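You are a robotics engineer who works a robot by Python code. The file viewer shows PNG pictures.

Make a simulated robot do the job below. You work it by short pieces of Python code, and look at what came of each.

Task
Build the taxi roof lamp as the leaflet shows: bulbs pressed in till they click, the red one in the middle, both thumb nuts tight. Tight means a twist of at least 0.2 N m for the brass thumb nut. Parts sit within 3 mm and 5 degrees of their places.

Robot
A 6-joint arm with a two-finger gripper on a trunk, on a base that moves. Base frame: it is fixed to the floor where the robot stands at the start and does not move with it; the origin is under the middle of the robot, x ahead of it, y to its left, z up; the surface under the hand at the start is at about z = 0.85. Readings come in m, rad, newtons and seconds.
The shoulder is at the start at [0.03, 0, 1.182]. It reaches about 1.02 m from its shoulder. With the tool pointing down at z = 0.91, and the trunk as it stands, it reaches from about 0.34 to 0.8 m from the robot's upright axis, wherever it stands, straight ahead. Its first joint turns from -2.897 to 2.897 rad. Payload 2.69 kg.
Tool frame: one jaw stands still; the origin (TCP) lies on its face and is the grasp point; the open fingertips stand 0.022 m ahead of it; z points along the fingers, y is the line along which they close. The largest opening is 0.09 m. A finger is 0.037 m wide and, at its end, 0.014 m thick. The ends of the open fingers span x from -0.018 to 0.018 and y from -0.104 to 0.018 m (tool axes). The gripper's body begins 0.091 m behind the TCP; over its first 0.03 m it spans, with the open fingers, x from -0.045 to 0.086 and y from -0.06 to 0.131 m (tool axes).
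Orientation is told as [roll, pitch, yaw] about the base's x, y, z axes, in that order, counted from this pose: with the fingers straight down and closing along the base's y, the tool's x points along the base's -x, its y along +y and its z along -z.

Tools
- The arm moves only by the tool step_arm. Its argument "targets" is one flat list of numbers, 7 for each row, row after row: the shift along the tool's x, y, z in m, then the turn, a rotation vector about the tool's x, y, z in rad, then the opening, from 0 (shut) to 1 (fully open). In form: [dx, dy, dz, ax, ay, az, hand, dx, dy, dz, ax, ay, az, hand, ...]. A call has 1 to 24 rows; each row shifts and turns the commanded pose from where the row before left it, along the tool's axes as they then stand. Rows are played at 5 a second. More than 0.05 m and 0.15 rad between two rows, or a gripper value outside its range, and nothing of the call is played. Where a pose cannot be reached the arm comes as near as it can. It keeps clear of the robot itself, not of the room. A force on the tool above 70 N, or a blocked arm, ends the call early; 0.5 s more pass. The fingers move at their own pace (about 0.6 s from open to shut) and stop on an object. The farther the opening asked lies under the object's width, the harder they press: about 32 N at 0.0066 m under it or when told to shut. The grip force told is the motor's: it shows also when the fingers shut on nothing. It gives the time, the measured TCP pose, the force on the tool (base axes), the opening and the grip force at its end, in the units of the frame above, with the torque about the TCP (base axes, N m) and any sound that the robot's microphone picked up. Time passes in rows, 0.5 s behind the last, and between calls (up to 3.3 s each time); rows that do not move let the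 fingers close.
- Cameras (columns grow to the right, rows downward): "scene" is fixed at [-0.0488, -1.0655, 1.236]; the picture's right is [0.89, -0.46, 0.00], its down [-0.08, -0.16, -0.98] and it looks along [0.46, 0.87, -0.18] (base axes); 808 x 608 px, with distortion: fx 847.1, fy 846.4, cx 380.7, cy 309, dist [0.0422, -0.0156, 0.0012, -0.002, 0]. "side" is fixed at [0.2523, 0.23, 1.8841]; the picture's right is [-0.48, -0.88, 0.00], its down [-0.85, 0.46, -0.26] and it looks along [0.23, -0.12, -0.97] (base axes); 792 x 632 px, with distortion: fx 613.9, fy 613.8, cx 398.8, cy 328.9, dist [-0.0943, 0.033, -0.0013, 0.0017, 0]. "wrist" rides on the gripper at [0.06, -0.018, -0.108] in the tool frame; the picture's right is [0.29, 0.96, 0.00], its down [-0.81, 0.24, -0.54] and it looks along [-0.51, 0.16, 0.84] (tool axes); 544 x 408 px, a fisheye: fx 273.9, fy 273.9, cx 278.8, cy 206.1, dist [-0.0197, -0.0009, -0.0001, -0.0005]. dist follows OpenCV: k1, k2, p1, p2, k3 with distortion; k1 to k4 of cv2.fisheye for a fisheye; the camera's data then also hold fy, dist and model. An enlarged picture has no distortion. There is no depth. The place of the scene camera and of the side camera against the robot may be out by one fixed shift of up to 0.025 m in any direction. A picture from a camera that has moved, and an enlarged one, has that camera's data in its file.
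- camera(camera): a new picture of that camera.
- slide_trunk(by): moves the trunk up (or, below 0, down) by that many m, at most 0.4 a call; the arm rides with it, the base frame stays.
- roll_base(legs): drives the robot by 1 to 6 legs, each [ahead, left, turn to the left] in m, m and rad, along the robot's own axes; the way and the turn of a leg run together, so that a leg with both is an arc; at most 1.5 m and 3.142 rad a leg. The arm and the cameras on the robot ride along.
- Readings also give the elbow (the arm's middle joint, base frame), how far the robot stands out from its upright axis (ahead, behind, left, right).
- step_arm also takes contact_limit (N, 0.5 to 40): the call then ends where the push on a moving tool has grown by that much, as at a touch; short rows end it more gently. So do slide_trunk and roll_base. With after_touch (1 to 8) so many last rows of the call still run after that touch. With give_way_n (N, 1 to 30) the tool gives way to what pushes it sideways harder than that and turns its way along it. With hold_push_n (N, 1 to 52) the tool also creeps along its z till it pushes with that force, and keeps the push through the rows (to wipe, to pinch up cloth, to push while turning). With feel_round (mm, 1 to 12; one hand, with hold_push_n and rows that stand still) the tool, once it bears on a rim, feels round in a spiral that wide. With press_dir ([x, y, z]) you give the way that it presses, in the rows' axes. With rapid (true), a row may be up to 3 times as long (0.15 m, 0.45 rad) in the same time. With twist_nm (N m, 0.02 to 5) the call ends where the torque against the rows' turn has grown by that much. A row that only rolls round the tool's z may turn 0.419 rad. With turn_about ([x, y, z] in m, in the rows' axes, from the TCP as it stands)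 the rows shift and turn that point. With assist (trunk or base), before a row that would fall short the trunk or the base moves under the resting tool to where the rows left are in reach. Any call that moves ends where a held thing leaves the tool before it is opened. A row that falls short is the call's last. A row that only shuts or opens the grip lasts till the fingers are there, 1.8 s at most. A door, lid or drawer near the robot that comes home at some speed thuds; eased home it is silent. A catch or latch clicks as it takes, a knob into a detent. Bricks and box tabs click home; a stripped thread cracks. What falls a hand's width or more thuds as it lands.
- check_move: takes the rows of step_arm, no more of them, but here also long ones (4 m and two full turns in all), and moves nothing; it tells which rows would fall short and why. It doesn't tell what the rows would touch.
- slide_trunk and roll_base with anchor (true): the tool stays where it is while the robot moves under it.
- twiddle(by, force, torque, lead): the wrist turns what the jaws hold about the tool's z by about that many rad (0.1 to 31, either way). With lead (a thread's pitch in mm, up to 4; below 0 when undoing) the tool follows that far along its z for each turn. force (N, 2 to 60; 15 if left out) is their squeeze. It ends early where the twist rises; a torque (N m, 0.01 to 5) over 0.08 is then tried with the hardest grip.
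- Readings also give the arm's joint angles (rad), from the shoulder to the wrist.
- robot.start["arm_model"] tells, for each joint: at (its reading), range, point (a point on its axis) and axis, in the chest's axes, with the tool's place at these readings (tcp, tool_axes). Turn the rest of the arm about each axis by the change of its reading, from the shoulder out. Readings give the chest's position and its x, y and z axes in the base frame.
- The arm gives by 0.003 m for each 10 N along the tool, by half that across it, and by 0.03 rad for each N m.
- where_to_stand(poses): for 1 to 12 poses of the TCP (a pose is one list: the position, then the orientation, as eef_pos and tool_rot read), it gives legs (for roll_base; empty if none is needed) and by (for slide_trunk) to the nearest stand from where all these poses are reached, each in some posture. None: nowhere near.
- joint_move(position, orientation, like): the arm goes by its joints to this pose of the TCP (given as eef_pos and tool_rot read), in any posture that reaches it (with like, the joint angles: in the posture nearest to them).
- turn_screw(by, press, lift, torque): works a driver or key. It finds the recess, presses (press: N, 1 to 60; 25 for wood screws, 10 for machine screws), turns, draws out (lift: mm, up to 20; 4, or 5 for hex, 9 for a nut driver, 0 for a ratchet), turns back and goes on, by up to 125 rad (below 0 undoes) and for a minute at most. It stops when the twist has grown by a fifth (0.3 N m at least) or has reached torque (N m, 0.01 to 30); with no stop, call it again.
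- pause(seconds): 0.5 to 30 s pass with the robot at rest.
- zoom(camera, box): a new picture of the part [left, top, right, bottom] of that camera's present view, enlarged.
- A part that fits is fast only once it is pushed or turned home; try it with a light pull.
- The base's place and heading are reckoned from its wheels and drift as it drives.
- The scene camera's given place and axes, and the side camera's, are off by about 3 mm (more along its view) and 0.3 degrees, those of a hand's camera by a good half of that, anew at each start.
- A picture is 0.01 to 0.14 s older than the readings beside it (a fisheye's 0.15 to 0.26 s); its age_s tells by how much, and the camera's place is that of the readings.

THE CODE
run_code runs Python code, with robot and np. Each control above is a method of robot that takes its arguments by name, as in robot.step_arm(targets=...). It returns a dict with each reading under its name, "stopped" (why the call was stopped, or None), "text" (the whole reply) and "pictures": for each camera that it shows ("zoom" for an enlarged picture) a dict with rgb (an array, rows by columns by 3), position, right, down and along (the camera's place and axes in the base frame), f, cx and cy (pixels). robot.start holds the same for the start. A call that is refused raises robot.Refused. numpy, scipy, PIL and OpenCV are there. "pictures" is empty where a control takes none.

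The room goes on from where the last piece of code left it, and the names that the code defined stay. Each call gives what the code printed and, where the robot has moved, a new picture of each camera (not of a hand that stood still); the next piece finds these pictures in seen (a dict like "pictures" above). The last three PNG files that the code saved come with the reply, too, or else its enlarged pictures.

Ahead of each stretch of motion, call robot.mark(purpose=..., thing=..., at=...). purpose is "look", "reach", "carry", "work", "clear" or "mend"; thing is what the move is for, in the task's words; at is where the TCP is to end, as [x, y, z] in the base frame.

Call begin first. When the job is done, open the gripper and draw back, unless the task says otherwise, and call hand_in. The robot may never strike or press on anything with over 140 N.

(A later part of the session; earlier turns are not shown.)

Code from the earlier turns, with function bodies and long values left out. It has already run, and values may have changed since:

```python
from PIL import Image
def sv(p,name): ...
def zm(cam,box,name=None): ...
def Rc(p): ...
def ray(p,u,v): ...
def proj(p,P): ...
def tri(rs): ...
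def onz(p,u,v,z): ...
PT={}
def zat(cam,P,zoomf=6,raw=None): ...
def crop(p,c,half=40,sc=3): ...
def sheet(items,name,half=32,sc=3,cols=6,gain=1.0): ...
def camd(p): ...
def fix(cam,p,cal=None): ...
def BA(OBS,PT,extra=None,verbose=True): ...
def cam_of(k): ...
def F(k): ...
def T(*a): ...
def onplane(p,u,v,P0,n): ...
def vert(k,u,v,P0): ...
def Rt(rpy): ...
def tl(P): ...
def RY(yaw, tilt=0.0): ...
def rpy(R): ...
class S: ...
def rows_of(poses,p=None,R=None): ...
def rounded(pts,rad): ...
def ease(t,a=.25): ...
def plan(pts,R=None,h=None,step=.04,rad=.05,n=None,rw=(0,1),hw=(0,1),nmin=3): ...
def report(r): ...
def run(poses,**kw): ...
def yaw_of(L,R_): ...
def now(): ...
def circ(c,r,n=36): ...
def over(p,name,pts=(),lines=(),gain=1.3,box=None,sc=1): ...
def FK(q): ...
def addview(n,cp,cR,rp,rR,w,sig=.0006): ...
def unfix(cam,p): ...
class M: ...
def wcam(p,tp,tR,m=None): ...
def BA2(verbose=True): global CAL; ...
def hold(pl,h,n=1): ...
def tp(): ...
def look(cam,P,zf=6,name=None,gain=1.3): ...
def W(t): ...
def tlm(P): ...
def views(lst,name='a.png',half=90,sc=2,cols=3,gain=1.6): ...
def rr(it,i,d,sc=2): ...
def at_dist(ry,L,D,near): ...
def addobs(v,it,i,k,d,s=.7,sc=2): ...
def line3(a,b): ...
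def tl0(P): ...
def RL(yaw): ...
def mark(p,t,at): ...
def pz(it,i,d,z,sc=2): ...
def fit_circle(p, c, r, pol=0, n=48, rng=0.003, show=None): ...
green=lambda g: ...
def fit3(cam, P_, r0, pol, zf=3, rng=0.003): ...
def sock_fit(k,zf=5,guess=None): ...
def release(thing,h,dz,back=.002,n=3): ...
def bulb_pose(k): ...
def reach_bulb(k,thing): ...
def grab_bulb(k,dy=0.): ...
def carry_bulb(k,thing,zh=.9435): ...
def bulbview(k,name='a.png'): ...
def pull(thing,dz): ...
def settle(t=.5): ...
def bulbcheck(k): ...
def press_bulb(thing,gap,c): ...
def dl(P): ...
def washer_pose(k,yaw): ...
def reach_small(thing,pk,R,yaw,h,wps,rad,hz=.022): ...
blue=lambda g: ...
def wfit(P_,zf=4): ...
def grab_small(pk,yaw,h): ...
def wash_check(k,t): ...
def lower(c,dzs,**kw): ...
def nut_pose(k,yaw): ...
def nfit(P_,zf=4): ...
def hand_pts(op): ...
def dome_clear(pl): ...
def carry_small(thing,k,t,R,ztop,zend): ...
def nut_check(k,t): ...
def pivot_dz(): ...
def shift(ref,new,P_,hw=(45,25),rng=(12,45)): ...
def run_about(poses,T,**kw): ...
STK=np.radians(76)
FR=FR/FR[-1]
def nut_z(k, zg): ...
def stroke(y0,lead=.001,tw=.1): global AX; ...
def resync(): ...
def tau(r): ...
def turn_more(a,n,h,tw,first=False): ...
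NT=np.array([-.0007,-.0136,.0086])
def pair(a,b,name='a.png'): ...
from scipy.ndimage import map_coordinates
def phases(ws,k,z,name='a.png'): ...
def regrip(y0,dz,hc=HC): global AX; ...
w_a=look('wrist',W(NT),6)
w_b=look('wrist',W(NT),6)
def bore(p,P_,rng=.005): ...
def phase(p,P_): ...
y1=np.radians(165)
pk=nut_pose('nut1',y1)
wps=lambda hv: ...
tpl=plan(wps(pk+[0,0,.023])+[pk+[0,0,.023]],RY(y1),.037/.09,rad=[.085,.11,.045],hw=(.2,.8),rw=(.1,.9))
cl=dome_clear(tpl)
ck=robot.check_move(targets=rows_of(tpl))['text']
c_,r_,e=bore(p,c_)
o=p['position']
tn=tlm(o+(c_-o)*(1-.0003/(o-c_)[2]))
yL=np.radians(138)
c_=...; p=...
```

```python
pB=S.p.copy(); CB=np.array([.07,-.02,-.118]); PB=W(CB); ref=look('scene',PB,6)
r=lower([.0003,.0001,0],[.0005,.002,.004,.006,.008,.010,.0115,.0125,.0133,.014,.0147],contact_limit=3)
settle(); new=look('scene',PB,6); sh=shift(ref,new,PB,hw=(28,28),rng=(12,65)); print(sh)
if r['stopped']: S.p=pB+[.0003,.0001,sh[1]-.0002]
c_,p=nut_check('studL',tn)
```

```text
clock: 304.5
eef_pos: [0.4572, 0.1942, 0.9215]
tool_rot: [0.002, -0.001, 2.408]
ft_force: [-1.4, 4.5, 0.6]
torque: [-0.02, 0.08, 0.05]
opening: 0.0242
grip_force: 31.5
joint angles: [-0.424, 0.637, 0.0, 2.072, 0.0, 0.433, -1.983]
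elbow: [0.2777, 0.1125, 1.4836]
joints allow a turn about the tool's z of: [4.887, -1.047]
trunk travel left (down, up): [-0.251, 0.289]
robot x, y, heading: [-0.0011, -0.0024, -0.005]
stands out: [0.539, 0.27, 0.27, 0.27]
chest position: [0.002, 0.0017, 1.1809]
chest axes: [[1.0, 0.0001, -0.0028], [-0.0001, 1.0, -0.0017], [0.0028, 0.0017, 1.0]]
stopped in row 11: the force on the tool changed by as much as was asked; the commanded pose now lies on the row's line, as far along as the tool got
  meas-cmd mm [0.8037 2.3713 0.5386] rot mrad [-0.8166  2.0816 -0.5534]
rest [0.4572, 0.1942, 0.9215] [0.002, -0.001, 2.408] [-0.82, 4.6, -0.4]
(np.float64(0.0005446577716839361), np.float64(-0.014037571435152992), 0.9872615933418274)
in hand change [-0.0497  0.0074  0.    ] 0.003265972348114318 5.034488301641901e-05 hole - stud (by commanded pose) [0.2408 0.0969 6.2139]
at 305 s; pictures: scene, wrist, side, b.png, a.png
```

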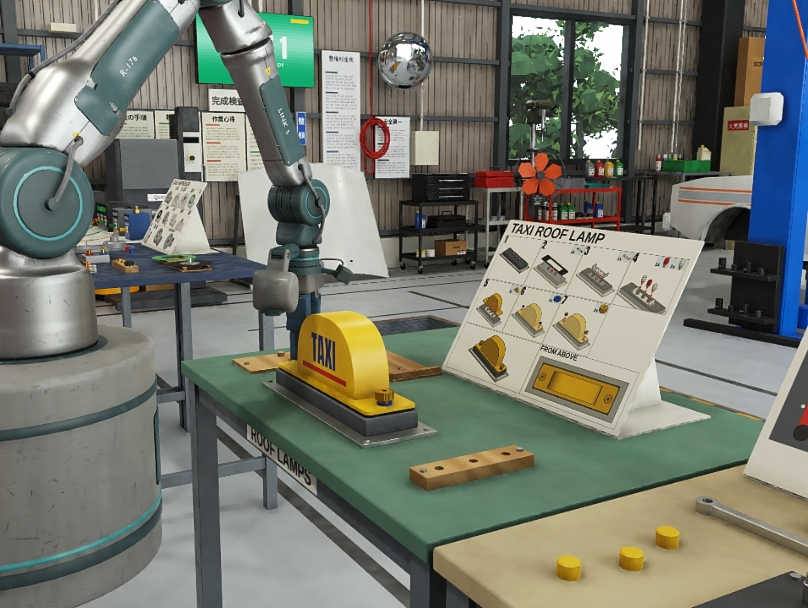

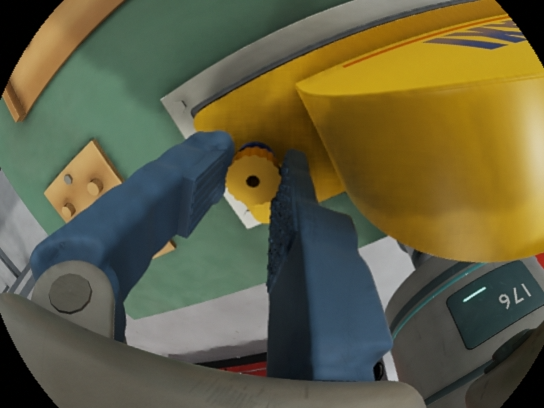

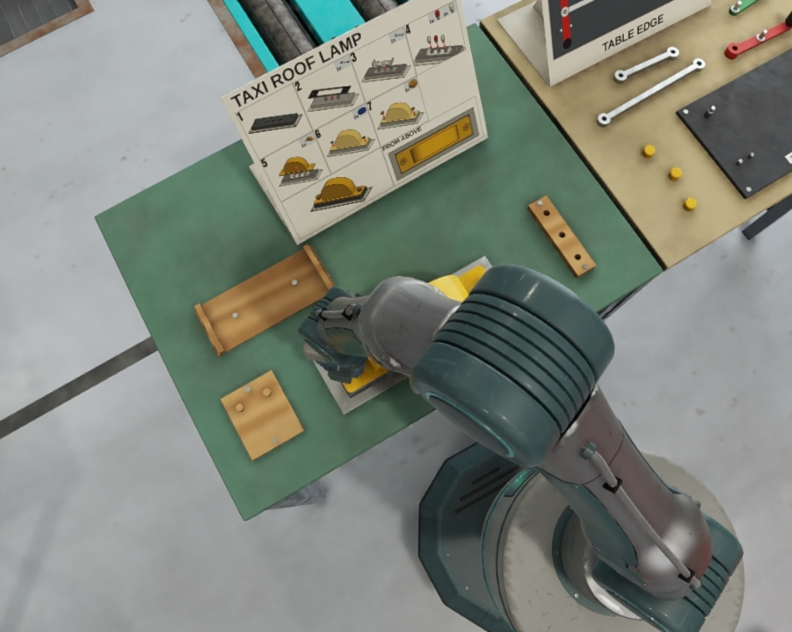

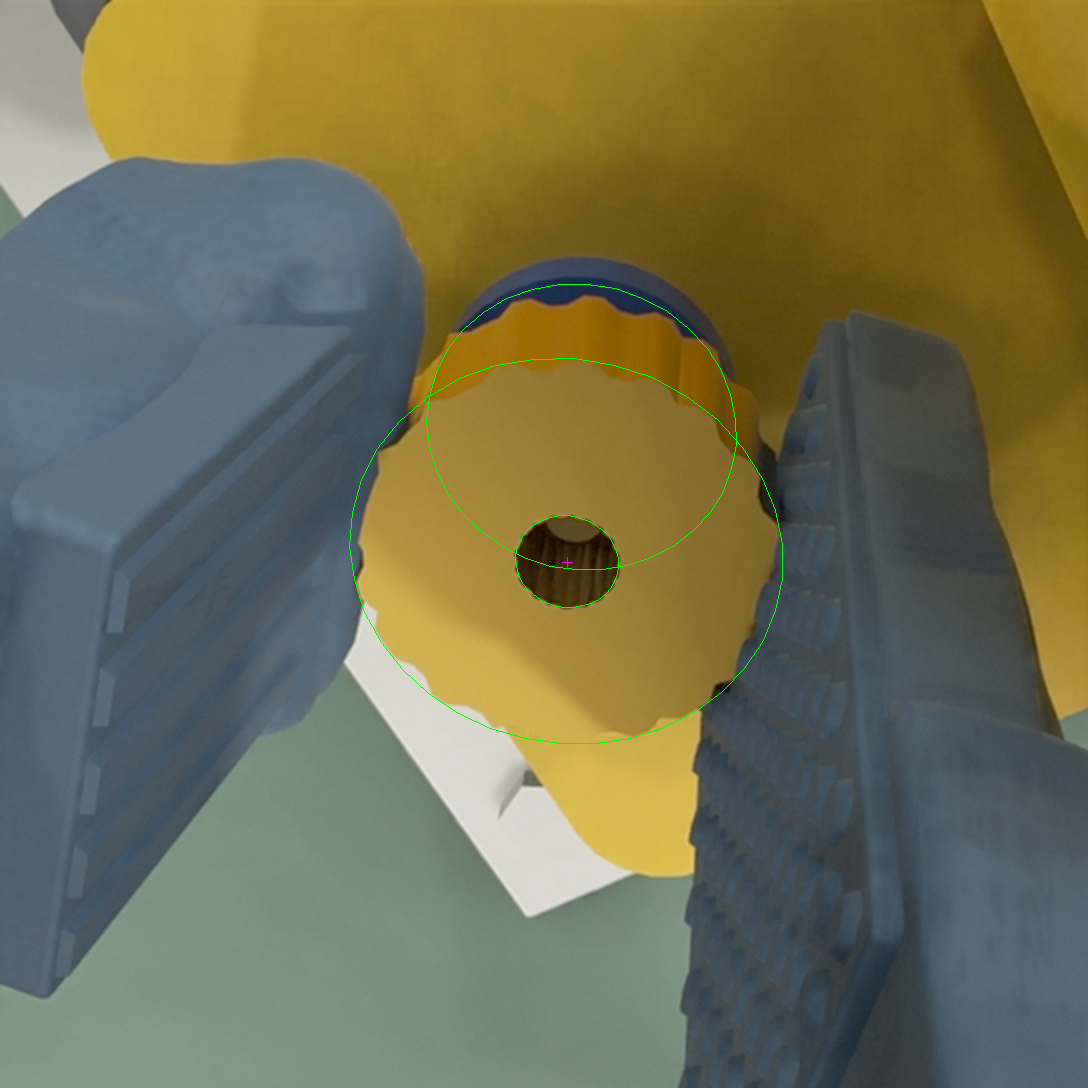

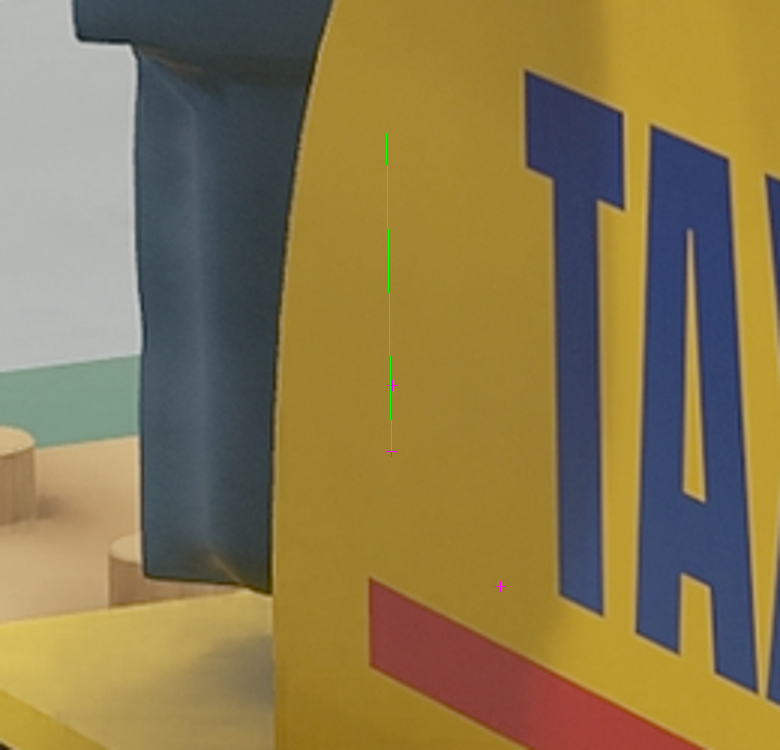

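```python
w_flat=look('wrist',W(tn),6)
T1=np.array([tn[0],tn[1],.012]); AX=S.p+S.R@T1+[-.0001,.0006,-.0005]
mark('work','brass thumb nut',S.p+[0,0,-.004])
r=run_about([(AX,RY(yL-STK*f),S.h) for f in FR],T1,twist_nm=.15)
now(); PB=W(CB); ref=look('scene',PB,6); nst=1
T0=np.array([0,-.0133,.012])
def track():
    now(); sh=shift(ref,look('scene',PB,6),PB,hw=(28,28),rng=(16,30))
    zn=.9144-(nst-1)*.000211; P_=np.r_[(AX+M.d)[:2],zn]
    c,r_,e=bore(look('wrist',P_,6),P_,.003)
    print('   stroke',nst,'hand moved (right, up) mm',np.round(np.array(sh[:2])*1000,2),'nut in tool',(tlm(c)*1000).round(1),round(r_*1000,3)); return sh
track()
if not r['stopped']:
  for i in range(2):
    r=regrip(yL,.001 if i==0 else 0)
    if r['stopped'] or np.linalg.norm(r['ft_force'])>8: break
    r=stroke(yL); nst+=1
    if r['stopped'] or np.linalg.norm(r['ft_force'])>8: break
    sh=track()
tn=tlm(np.r_[(AX+M.d)[:2],.914]); c_,p=nut_check('studL',tn)
```

```text
t 307.5 yaw 61.8 F [1.5, -1.1, 1.3] None T [0.03, 0.02, 0.03] op 0.0242 31.7 err [1.3 0.9 0.3] None []
   stroke 1 hand moved (right, up) mm [ 0. -0.] nut in tool [  0.5 -12.9   5.9] 3.228
t 311.0 yaw 138.4 F [-1.8, 1.6, 0.0] None T [-0.07, 0.1, 0.05] op 0.0259 15.1 err [ 0.1  0.2 -0.3] None []
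t 313.3 yaw 61.7 F [1.3, -3.2, 0.6] None T [0.02, -0.01, -0.02] op 0.0259 14.8 err [2.  0.1 0.8] None []
   stroke 2 hand moved (right, up) mm [-1.13 -0.98] nut in tool [  0.4 -13.9   4.9] 3.236
t 316.6 yaw 138.1 F [-2.2, 0.5, 0.4] None T [-0.06, 0.09, 0.02] op 0.0259 10.4 err [ 1.2 -0.5 -0.3] None []
t 319.2 yaw 61.9 F [0.5, -1.8, -0.2] None T [0.01, 0.02, 0.0] op 0.0258 14.5 err [ 0.7 -0.7  1. ] None []
   stroke 3 hand moved (right, up) mm [-0.87 -1.16] nut in tool [  0.3 -13.9   4.9] 3.22
in hand change [ 0.3328 -0.6089  0.    ] 0.003218750459519433 3.3643867380012083e-05 hole - stud (by commanded pose) [0.5328 0.0911 6.577 ]
at 319 s; pictures: scene, wrist, side, b.png, a.png
```

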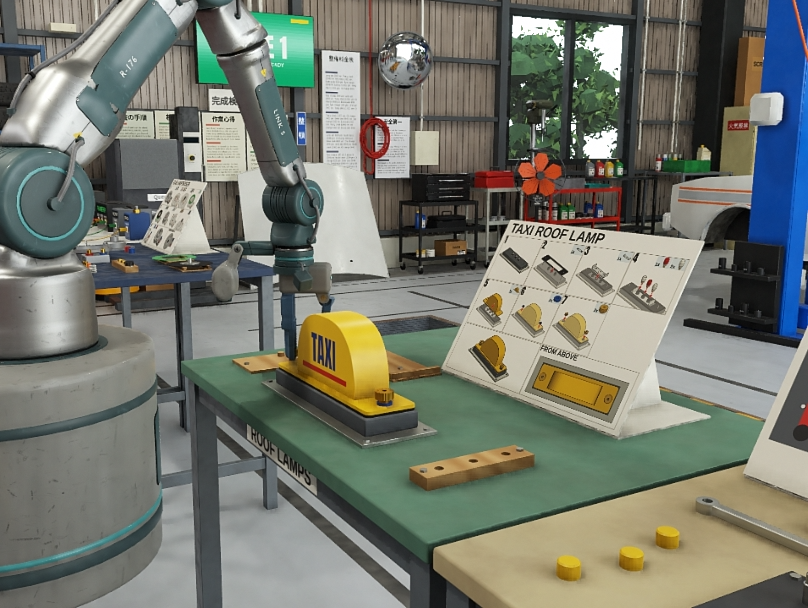

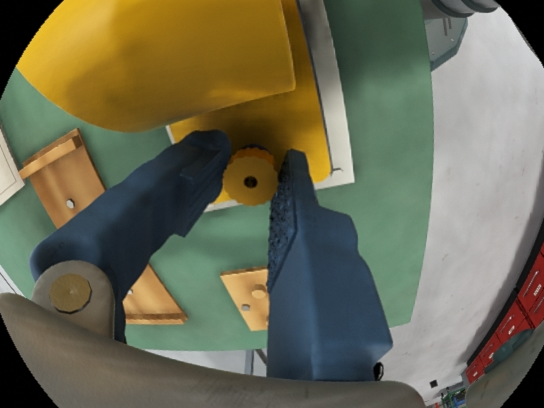

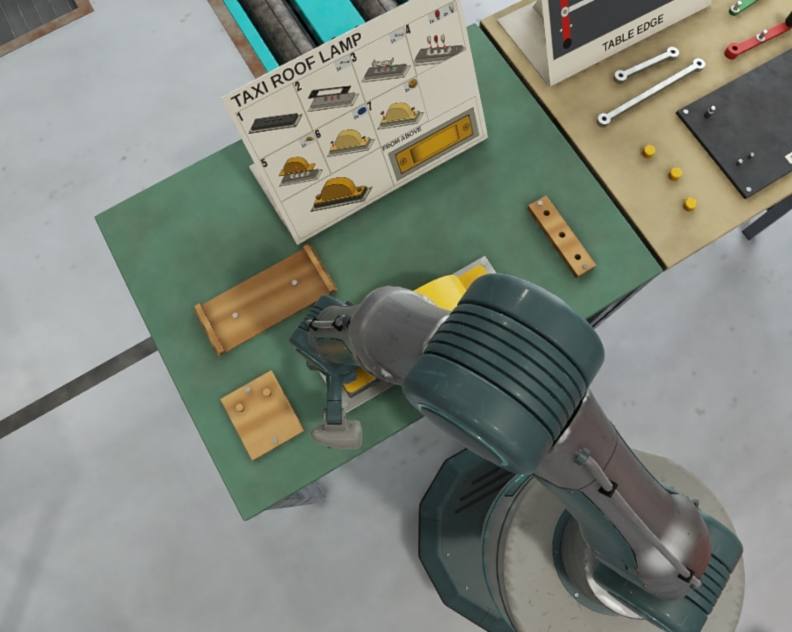

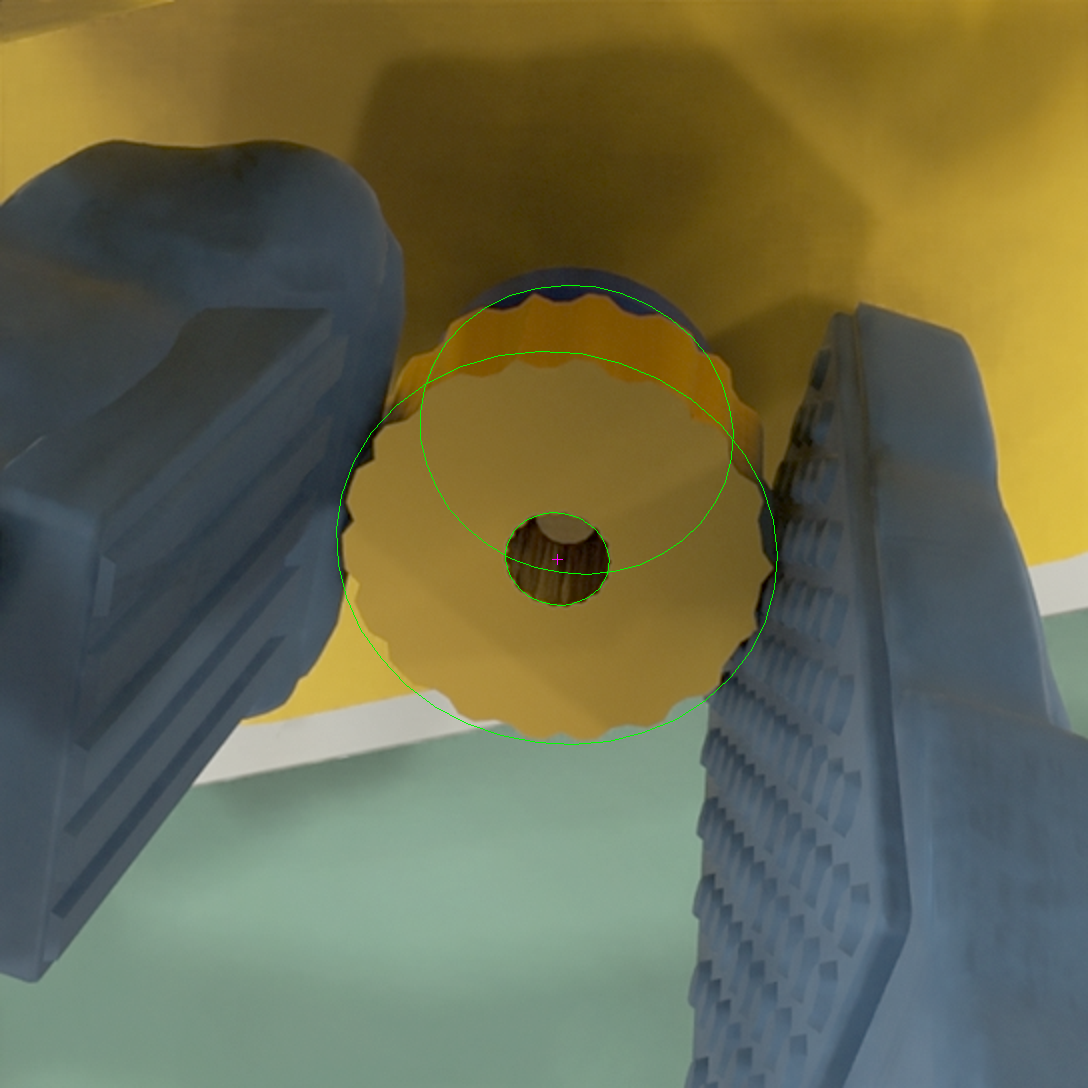

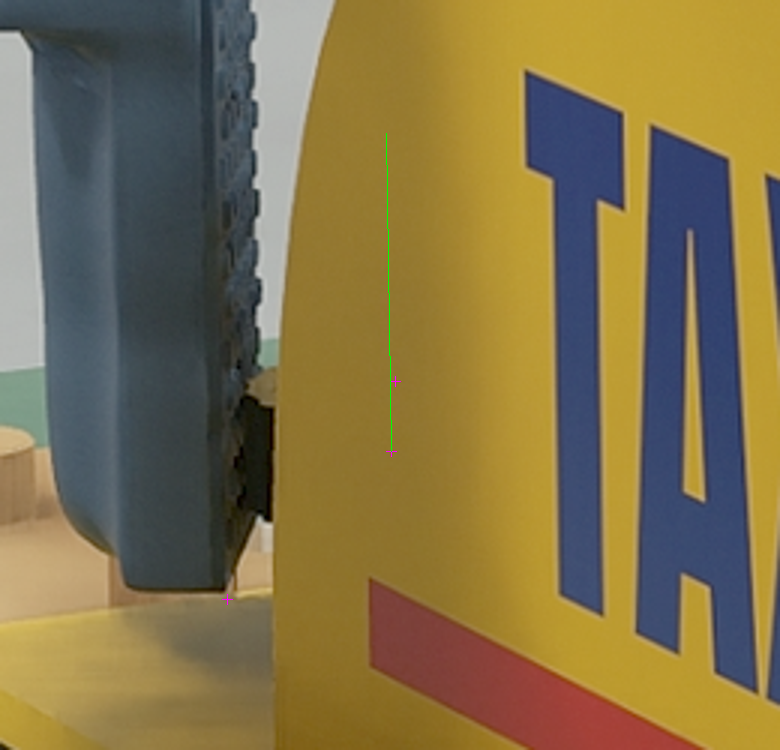

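```python
while nst<18:
    lag=sh[1]+.0008+.000211*(nst-1); dz=float(np.clip(lag,0,.0005)) if lag>.0002 else 0.
    S.p=S.p+[0,0,dz]; AX=AX+[0,0,dz]
    r=regrip(yL,dz)
    if r['stopped'] or np.linalg.norm(r['ft_force'])>9: break
    r=stroke(yL); nst+=1
    if r['stopped']: S.R=S.mR.copy(); S.p=AX-S.R@T0; break
    if np.linalg.norm(r['ft_force'])>9: break
    sh=track()
settle(); tn=tlm(np.r_[(AX+M.d)[:2],.9144-(nst-1)*.000211]); c_,p=nut_check('studL',tn)
w_a=look('wrist',W(tn),6)
ims=[phase(w_flat,np.r_[PT['studL'][:2],.9137])[0],phase(w_a,W(tn))[0]]
Image.fromarray((np.clip((np.vstack(ims)/255.)**(1/1.5),0,1)*255).astype(np.uint8)).resize((1440,420),Image.BICUBIC).save('c.png')
```

```text
t 322.5 yaw 138.1 F [1.4, 0.8, 0.2] None T [-0.06, 0.02, -0.01] op 0.0248 6.3 err [0.5 1.7 0.1] None []
t 324.9 yaw 61.7 F [1.6, -3.1, 0.2] None T [-0.07, 0.03, 0.0] op 0.0245 9.5 err [ 0.7 -0.9  0.2] None []
   stroke 4 hand moved (right, up) mm [-0.87 -0.98] nut in tool [  0.3 -13.2   5. ] 3.242
t 328.6 yaw 137.7 F [0.4, -1.6, -0.4] None T [-0.03, -0.01, -0.01] op 0.0254 15.1 err [ 0.3  0.5 -0.3] None []
t 330.9 yaw 61.8 F [-1.8, -1.5, -0.5] None T [0.0, 0.01, 0.02] op 0.0254 15.1 err [ 0.2 -0.5  0. ] None []
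   stroke 5 hand moved (right, up) mm [-0.52 -1.79] nut in tool [ -0.1 -13.7   4.9] 3.242
t 334.8 yaw 138.1 F [-1.6, 0.5, 0.7] None T [-0.06, 0.11, -0.05] op 0.026 15.7 err [0.9 0.4 1.1] None []
t 337.5 yaw 61.9 F [-1.9, -0.2, -0.2] None T [-0.04, 0.06, 0.02] op 0.026 15.1 err [-0.8  0.4  0.5] None []
   stroke 6 hand moved (right, up) mm [-0.61 -1.52] nut in tool [  0.5 -13.8   4.8] 3.234
t 340.9 yaw 138.0 F [1.5, -1.5, 1.1] None T [-0.01, 0.02, -0.03] op 0.0248 8.9 err [2.1 0.7 0. ] None []
t 343.4 yaw 61.8 F [1.4, -2.4, 0.2] None T [0.0, -0.02, 0.0] op 0.0246 8.8 err [ 1.4 -0.6  0.5] None []
   stroke 7 hand moved (right, up) mm [-0.52 -2.05] nut in tool [ -0.1 -13.2   4.9] 3.232
t 347.0 yaw 138.3 F [-1.9, 0.0, 0.5] None T [-0.06, 0.11, 0.07] op 0.0258 15.7 err [1.9 0.6 0.1] None []
t 349.3 yaw 61.5 F [-1.9, -2.9, 0.2] None T [-0.08, 0.08, -0.06] op 0.0254 15.0 err [ 1.2 -1.2  1. ] None []
   stroke 8 hand moved (right, up) mm [-1.39 -1.7 ] nut in tool [ -0.2 -13.8   4.9] 3.231
t 353.1 yaw 138.0 F [-1.3, 1.5, -0.5] None T [-0.1, 0.08, -0.02] op 0.026 15.6 err [ 0.9 -0.6  1. ] None []
t 355.5 yaw 61.4 F [-2.2, -3.0, 0.5] None T [-0.02, 0.16, -0.03] op 0.026 15.1 err [ 0.7 -0.4 -0.2] None []
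   stroke 9 hand moved (right, up) mm [-0.95 -2.68] nut in tool [ -0.5 -13.8   4.9] 3.236
t 359.2 yaw 137.6 F [-0.5, 3.0, 0.6] None T [0.02, 0.01, 0.06] op 0.0245 8.7 err [1.6 0.9 1.5] None []
t 361.5 yaw 61.4 F [0.7, -2.9, 1.5] None T [-0.01, -0.03, -0.03] op 0.0245 9.0 err [ 2.3 -0.9  1.3] None []
   stroke 10 hand moved (right, up) mm [-1.04 -1.96] nut in tool [ -0.  -13.2   4.9] 3.215
t 365.0 yaw 137.7 F [-1.2, -0.3, 0.5] None T [0.03, -0.01, 0.03] op 0.0255 15.3 err [ 1.5 -0.2  1.1] None []
t 367.7 yaw 61.7 F [-1.9, 0.3, 2.5] None T [-0.02, 0.02, -0.02] op 0.0255 14.9 err [ 0.9 -0.4 -0.1] None []
   stroke 11 hand moved (right, up) mm [-0.52 -2.68] nut in tool [ -0.5 -13.7   4.9] 3.23
t 371.5 yaw 137.9 F [0.4, -1.3, 1.5] None T [-0.01, -0.02, 0.03] op 0.0261 15.3 err [ 2.4 -0.9  1.2] None []
t 373.9 yaw 61.5 F [-4.1, -3.1, 1.7] None T [-0.02, -0.02, -0.03] op 0.0261 15.5 err [ 0.3 -0.1  2.5] None []
   stroke 12 hand moved (right, up) mm [-0.69 -2.77] nut in tool [ -0.7 -13.9   4.9] 3.219
t 378.6 yaw 138.1 F [0.5, 4.1, 0.2] None T [0.03, 0.01, -0.03] op 0.0246 9.0 err [ 2.2 -0.4 -0.4] None []
t 380.9 yaw 61.4 F [-3.3, -3.2, 0.4] None T [-0.06, 0.04, -0.04] op 0.0247 8.0 err [ 0.1 -1.   0.7] None []
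   stroke 13 hand moved (right, up) mm [-0.26 -3.3 ] nut in tool [ -0.9 -13.2   4.9] 3.238
t 384.2 yaw 137.9 F [-0.5, 0.8, -0.1] None T [-0.07, 0.1, -0.02] op 0.0258 11.1 err [ 2.1 -0.6  0.5] None []
t 386.6 yaw 61.5 F [-4.6, -0.9, -0.2] None T [0.0, 0.0, 0.01] op 0.0257 14.4 err [-0.  -0.7 -0.2] None []
   stroke 14 hand moved (right, up) mm [-1.47 -3.66] nut in tool [ -1.1 -13.7   4.8] 3.241
t 391.1 yaw 138.0 F [-1.6, 1.2, -0.2] None T [-0.07, 0.08, 0.0] op 0.026 15.4 err [ 1.6 -0.1  1. ] None []
t 394.2 yaw 61.7 F [-4.4, 1.6, -0.2] None T [-0.03, 0.01, 0.0] op 0.0253 15.1 err [-0.8 -0.2  1.2] None []
   stroke 15 hand moved (right, up) mm [-0.69 -3.48] nut in tool [ -0.6 -13.8   4.9] 3.241
t 398.4 yaw 138.1 F [0.2, 1.5, -0.8] None T [0.0, 0.05, 0.05] op 0.0249 8.7 err [3.  0.7 0.4] None []
t 400.7 yaw 61.8 F [-1.6, -1.9, 0.0] None T [-0.08, 0.03, 0.0] op 0.0241 8.3 err [-0.  -0.4  0.4] None []
   stroke 16 hand moved (right, up) mm [-0.35 -4.11] nut in tool [ -1.2 -13.1   4.9] 3.235
t 404.2 yaw 138.0 F [-1.1, 1.1, 0.8] None T [-0.06, 0.09, 0.04] op 0.026 11.8 err [ 1.5 -1.   0.8] None []
t 406.6 yaw 61.6 F [-4.4, 2.1, 0.2] None T [0.0, 0.0, 0.04] op 0.0255 14.9 err [ 0.2 -1.3  0.5] None []
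   stroke 17 hand moved (right, up) mm [-1.04 -3.57] nut in tool [ -0.7 -13.8   4.8] 3.211
t 410.9 yaw 137.9 F [-0.8, 0.4, 0.1] None T [-0.07, 0.09, 0.01] op 0.026 10.4 err [2.  0.1 0.9] None []
t 413.5 yaw 61.3 F [-5.5, -4.0, 2.6] None T [-0.05, 0.11, -0.11] op 0.0254 13.5 err [ 1.4 -2.1  1.1] None []
   stroke 18 hand moved (right, up) mm [-1.13 -3.84] nut in tool [ -1.5 -13.6   4.9] 3.211
rest [0.4545, 0.2062, 0.9174] [-0.002, 0.004, 1.071] [-5.57, -3.31, 2.4]
in hand change [0.8649 0.91   0.    ] 0.003195678031714915 5.3419212443153426e-05 hole - stud (by commanded pose) [1.0649 1.61   3.39  ]
bore [0.2865 0.0794 0.    ] 0.003261923105520845 5.2225853128558394e-05
bore [0.861  0.9652 0.    ] 0.003210805635267802 5.2841501867763796e-05
at 414 s; pictures: scene, wrist, side, b.png, a.png, c.png
```

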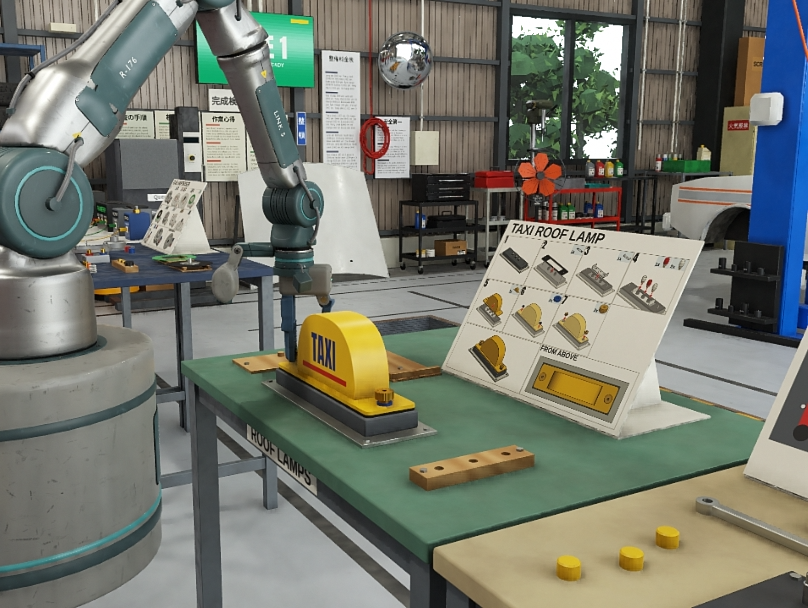

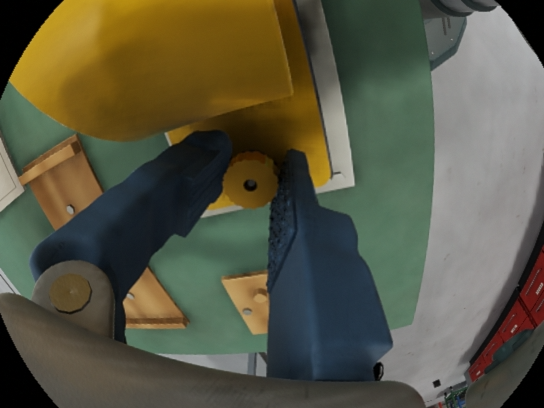

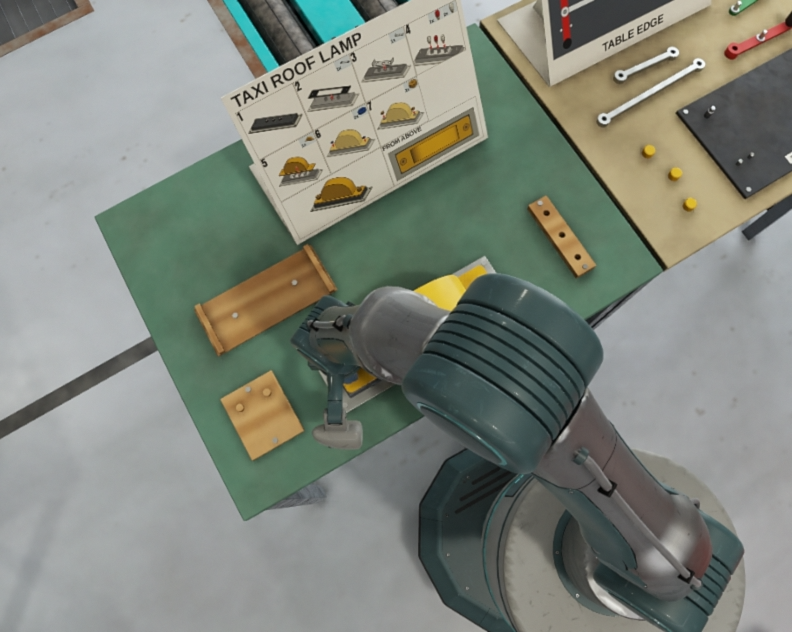

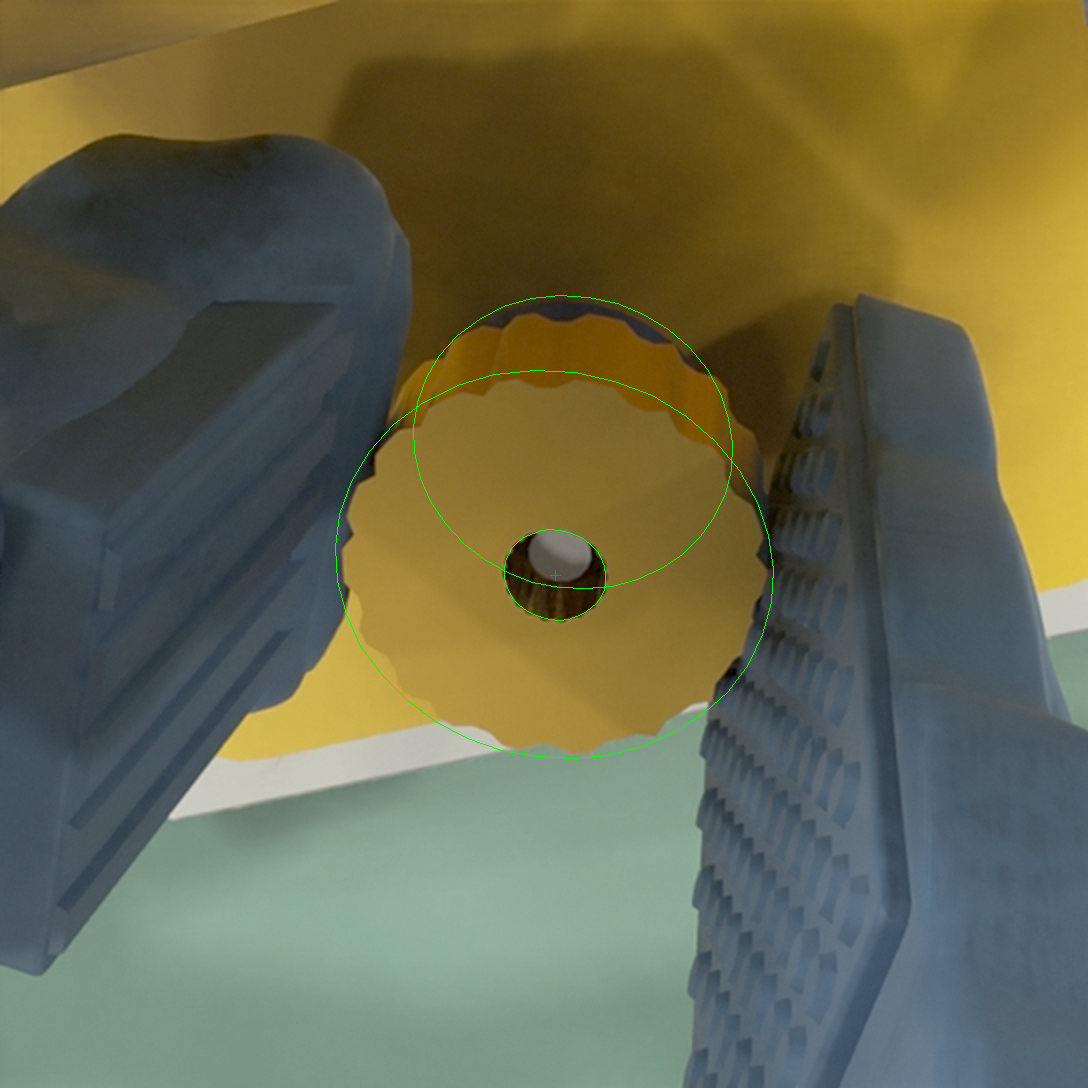

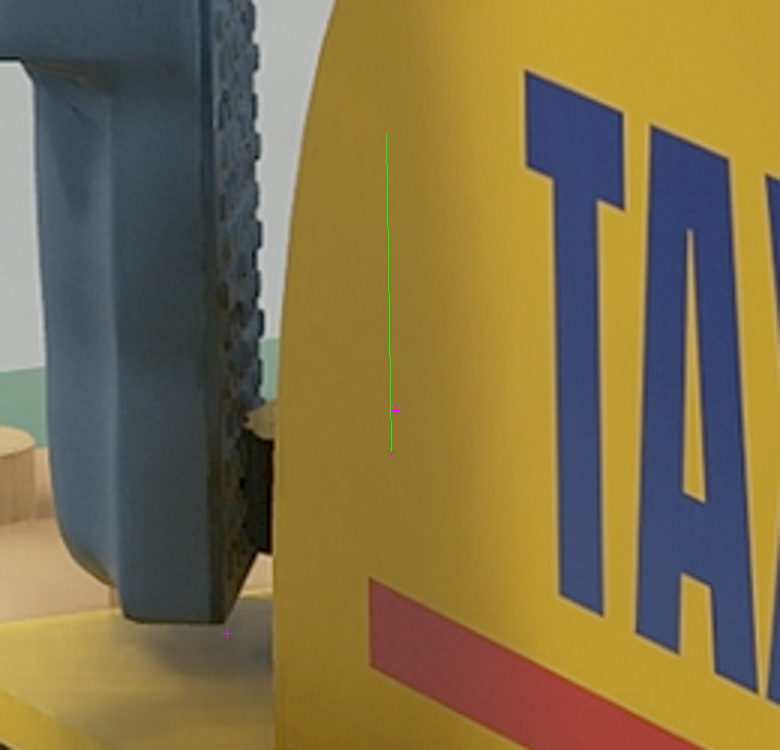

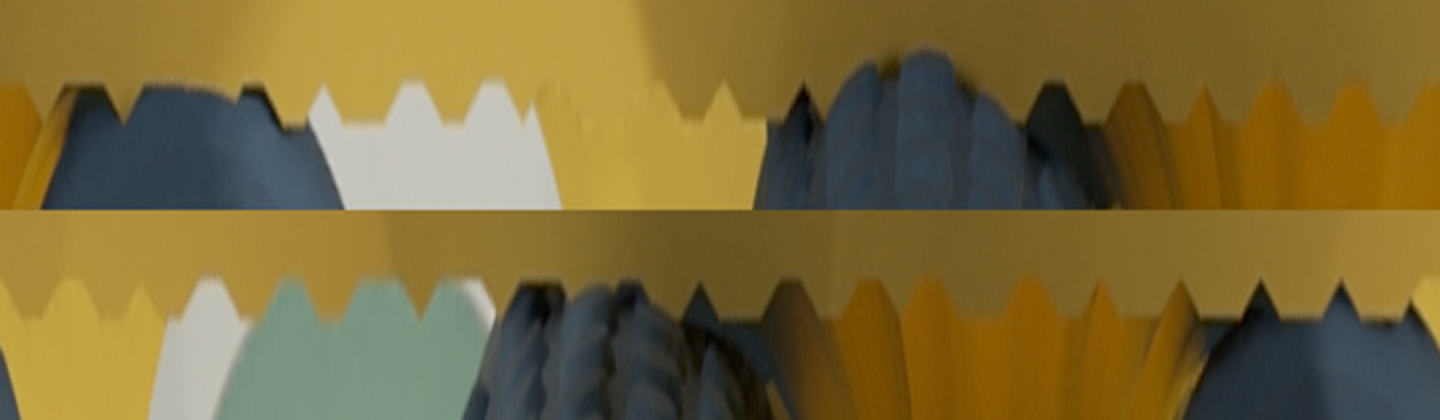

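```python
mark('work','brass thumb nut',AX-RY(yL-STK)@T0)
r=regrip(yL,0.0)
w_a=look('wrist',W(NT),6)
r=stroke(yL); nst+=1
print('tau',tau(r))
if r['stopped']:
    S.R=S.mR.copy(); S.p=AX-S.R@T0
w_b=look('wrist',W(NT),6)
```

```text
t 418.7 yaw 138.1 F [-0.7, 3.7, -0.4] None T [-0.01, 0.11, 0.01] op 0.0258 12.7 err [ 2.5 -1.9  0.5] None []
t 421.0 yaw 61.5 F [-4.4, 0.1, -0.3] None T [-0.08, 0.03, 0.03] op 0.0251 11.7 err [ 0.5 -2.2  1.1] None []
tau 0.05664963836303802
at 421 s; pictures: scene, wrist, side, 807_zoom.png, 809_zoom.png
```

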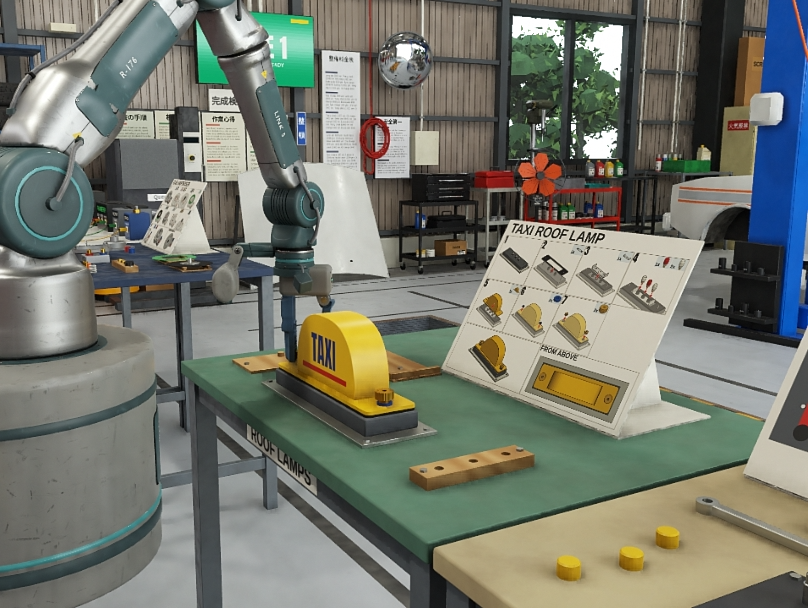

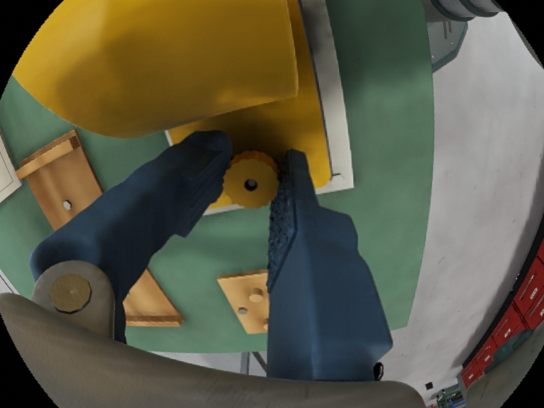

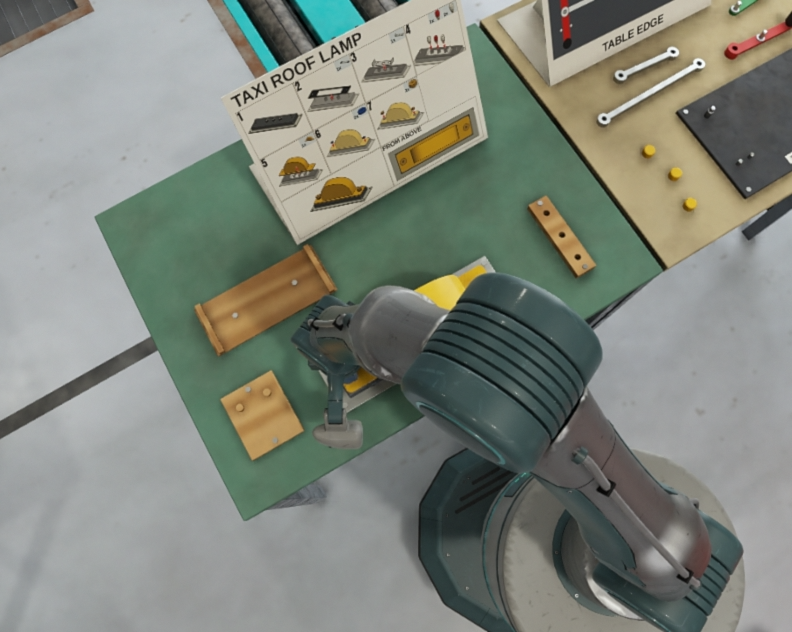

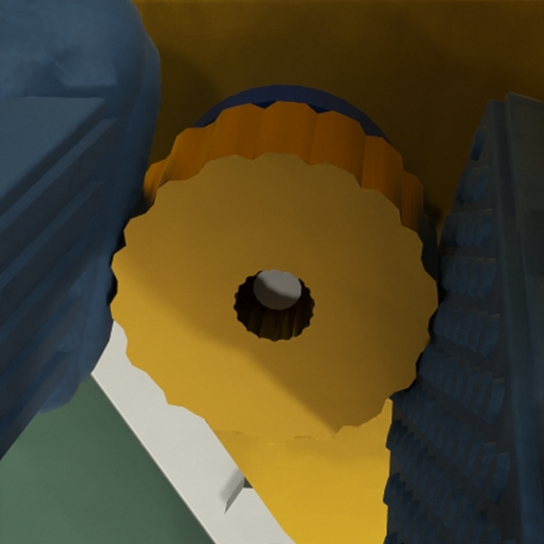

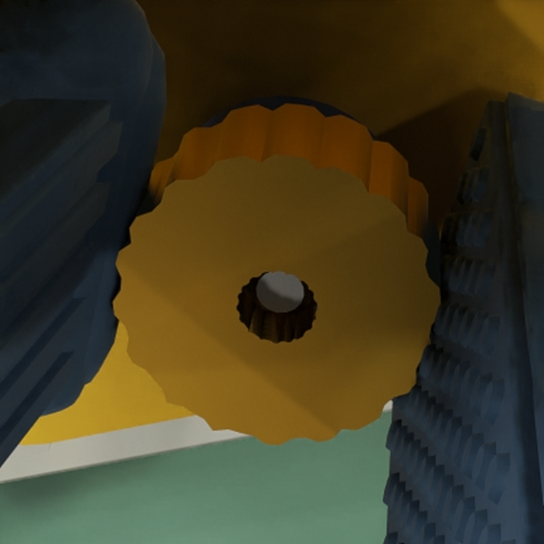

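```python
print(phases([w_a,w_b],'studL',.9105,'ph19.png'))
```

```text
bore [-0.962   1.8557  0.    ] 0.0032345455456604163 5.131879930208964e-05
bore [0.3337 1.5784 0.    ] 0.003220715551266455 5.340176984145817e-05
None
at 421 s; pictures: ph19.png
```

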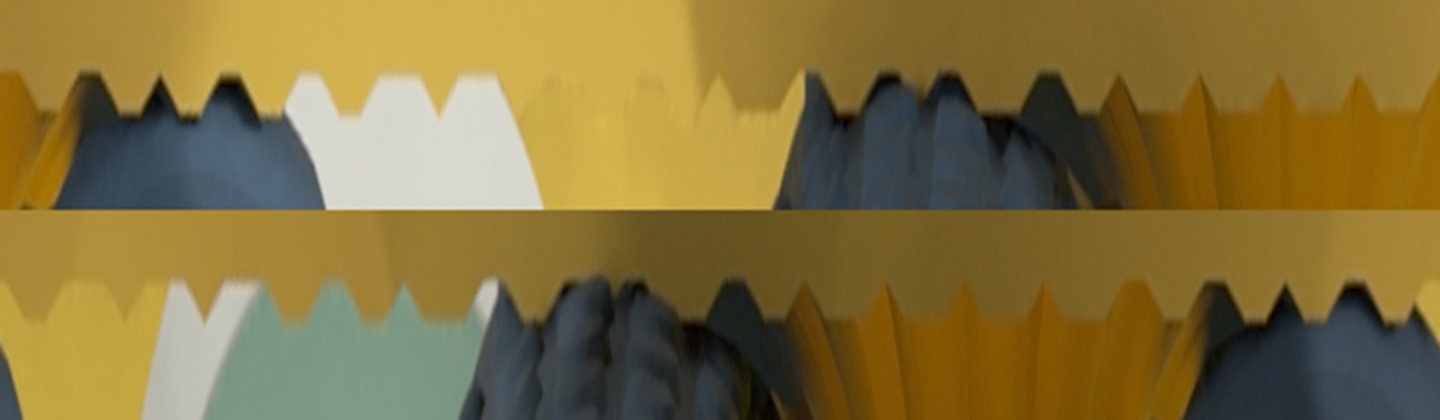

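```python
r=regrip(yL,0.0002)
w_a=look('wrist',W(NT),6)
r=stroke(yL); nst+=1
print('tau',tau(r))
if r['stopped']:
    S.R=S.mR.copy(); S.p=AX-S.R@T0
w_b=look('wrist',W(NT),6)
phases([w_a,w_b],'studL',.9105,'ph20.png')
```

```text
t 425.8 yaw 137.7 F [-0.5, 2.3, 0.8] None T [0.12, -0.01, 0.0] op 0.0262 15.4 err [ 2.1 -0.8  1.9] None []
t 426.8 yaw 126.5 F [-0.9, -0.4, 1.0] None T [0.06, 0.03, 0.02] op 0.0262 15.1 err [  2.8 -15.    1.7] stopped in row 3: the torque grew by the amount asked; the commanded pose is now the measured one []
tau 0.017204463191453637
bore [-0.4544  1.8356  0.    ] 0.0032011270514882926 5.115265519998178e-05
bore [-0.4753  2.0126  0.    ] 0.003190479035467484 5.077313898971974e-05
at 427 s; pictures: scene, wrist, side, ph20.png
```

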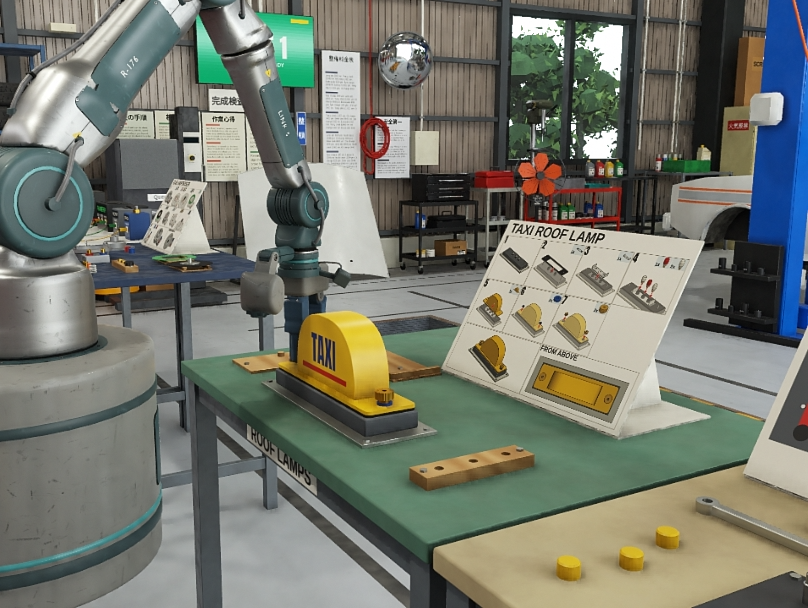

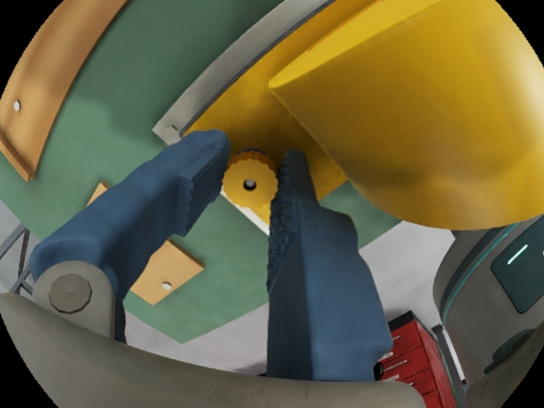

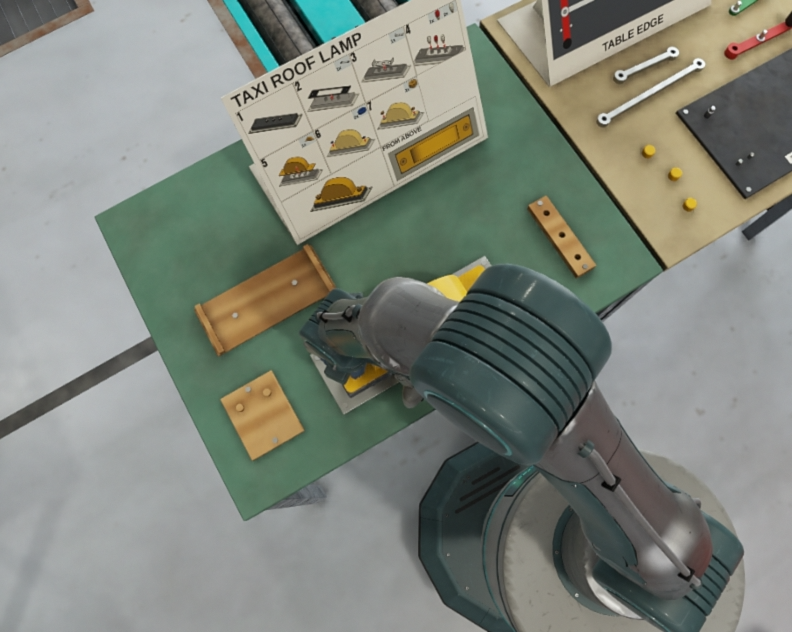

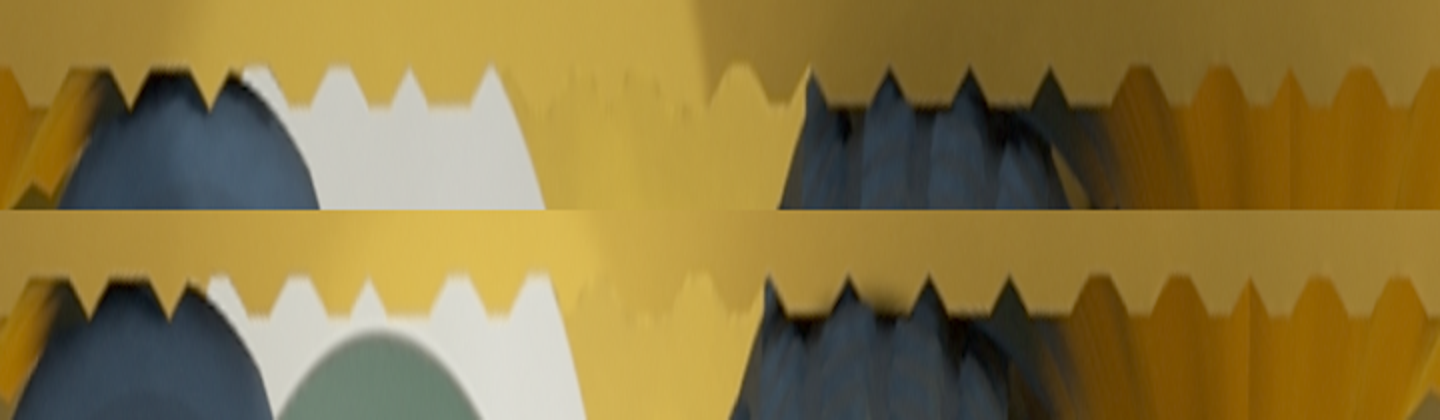

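```python
w_a=w_b
a=rpy(S.R)[2]-np.radians(62)
r=turn_more(a,12,S.h,.14)
w_b=look('wrist',W(NT),6)
phases([w_a,w_b],'studL',.9105,'ph20.png')
```

```text
t 429.4 yaw 86.9 F [-0.1, 0.2, 1.2] None T [0.06, 0.05, -0.03] op 0.0245 10.5 err [-0.1 -7.1  1.7] stopped in row 9: the torque grew by the amount asked; the commanded pose is now the measured one []
   twist about the nut -0.033
bore [-0.4753  2.0126  0.    ] 0.003190479035467484 5.077313898971974e-05
bore [-0.2453  1.2585  0.    ] 0.003206795427311361 3.9993238572264044e-05
at 429 s; pictures: scene, wrist, side, ph20.png
```

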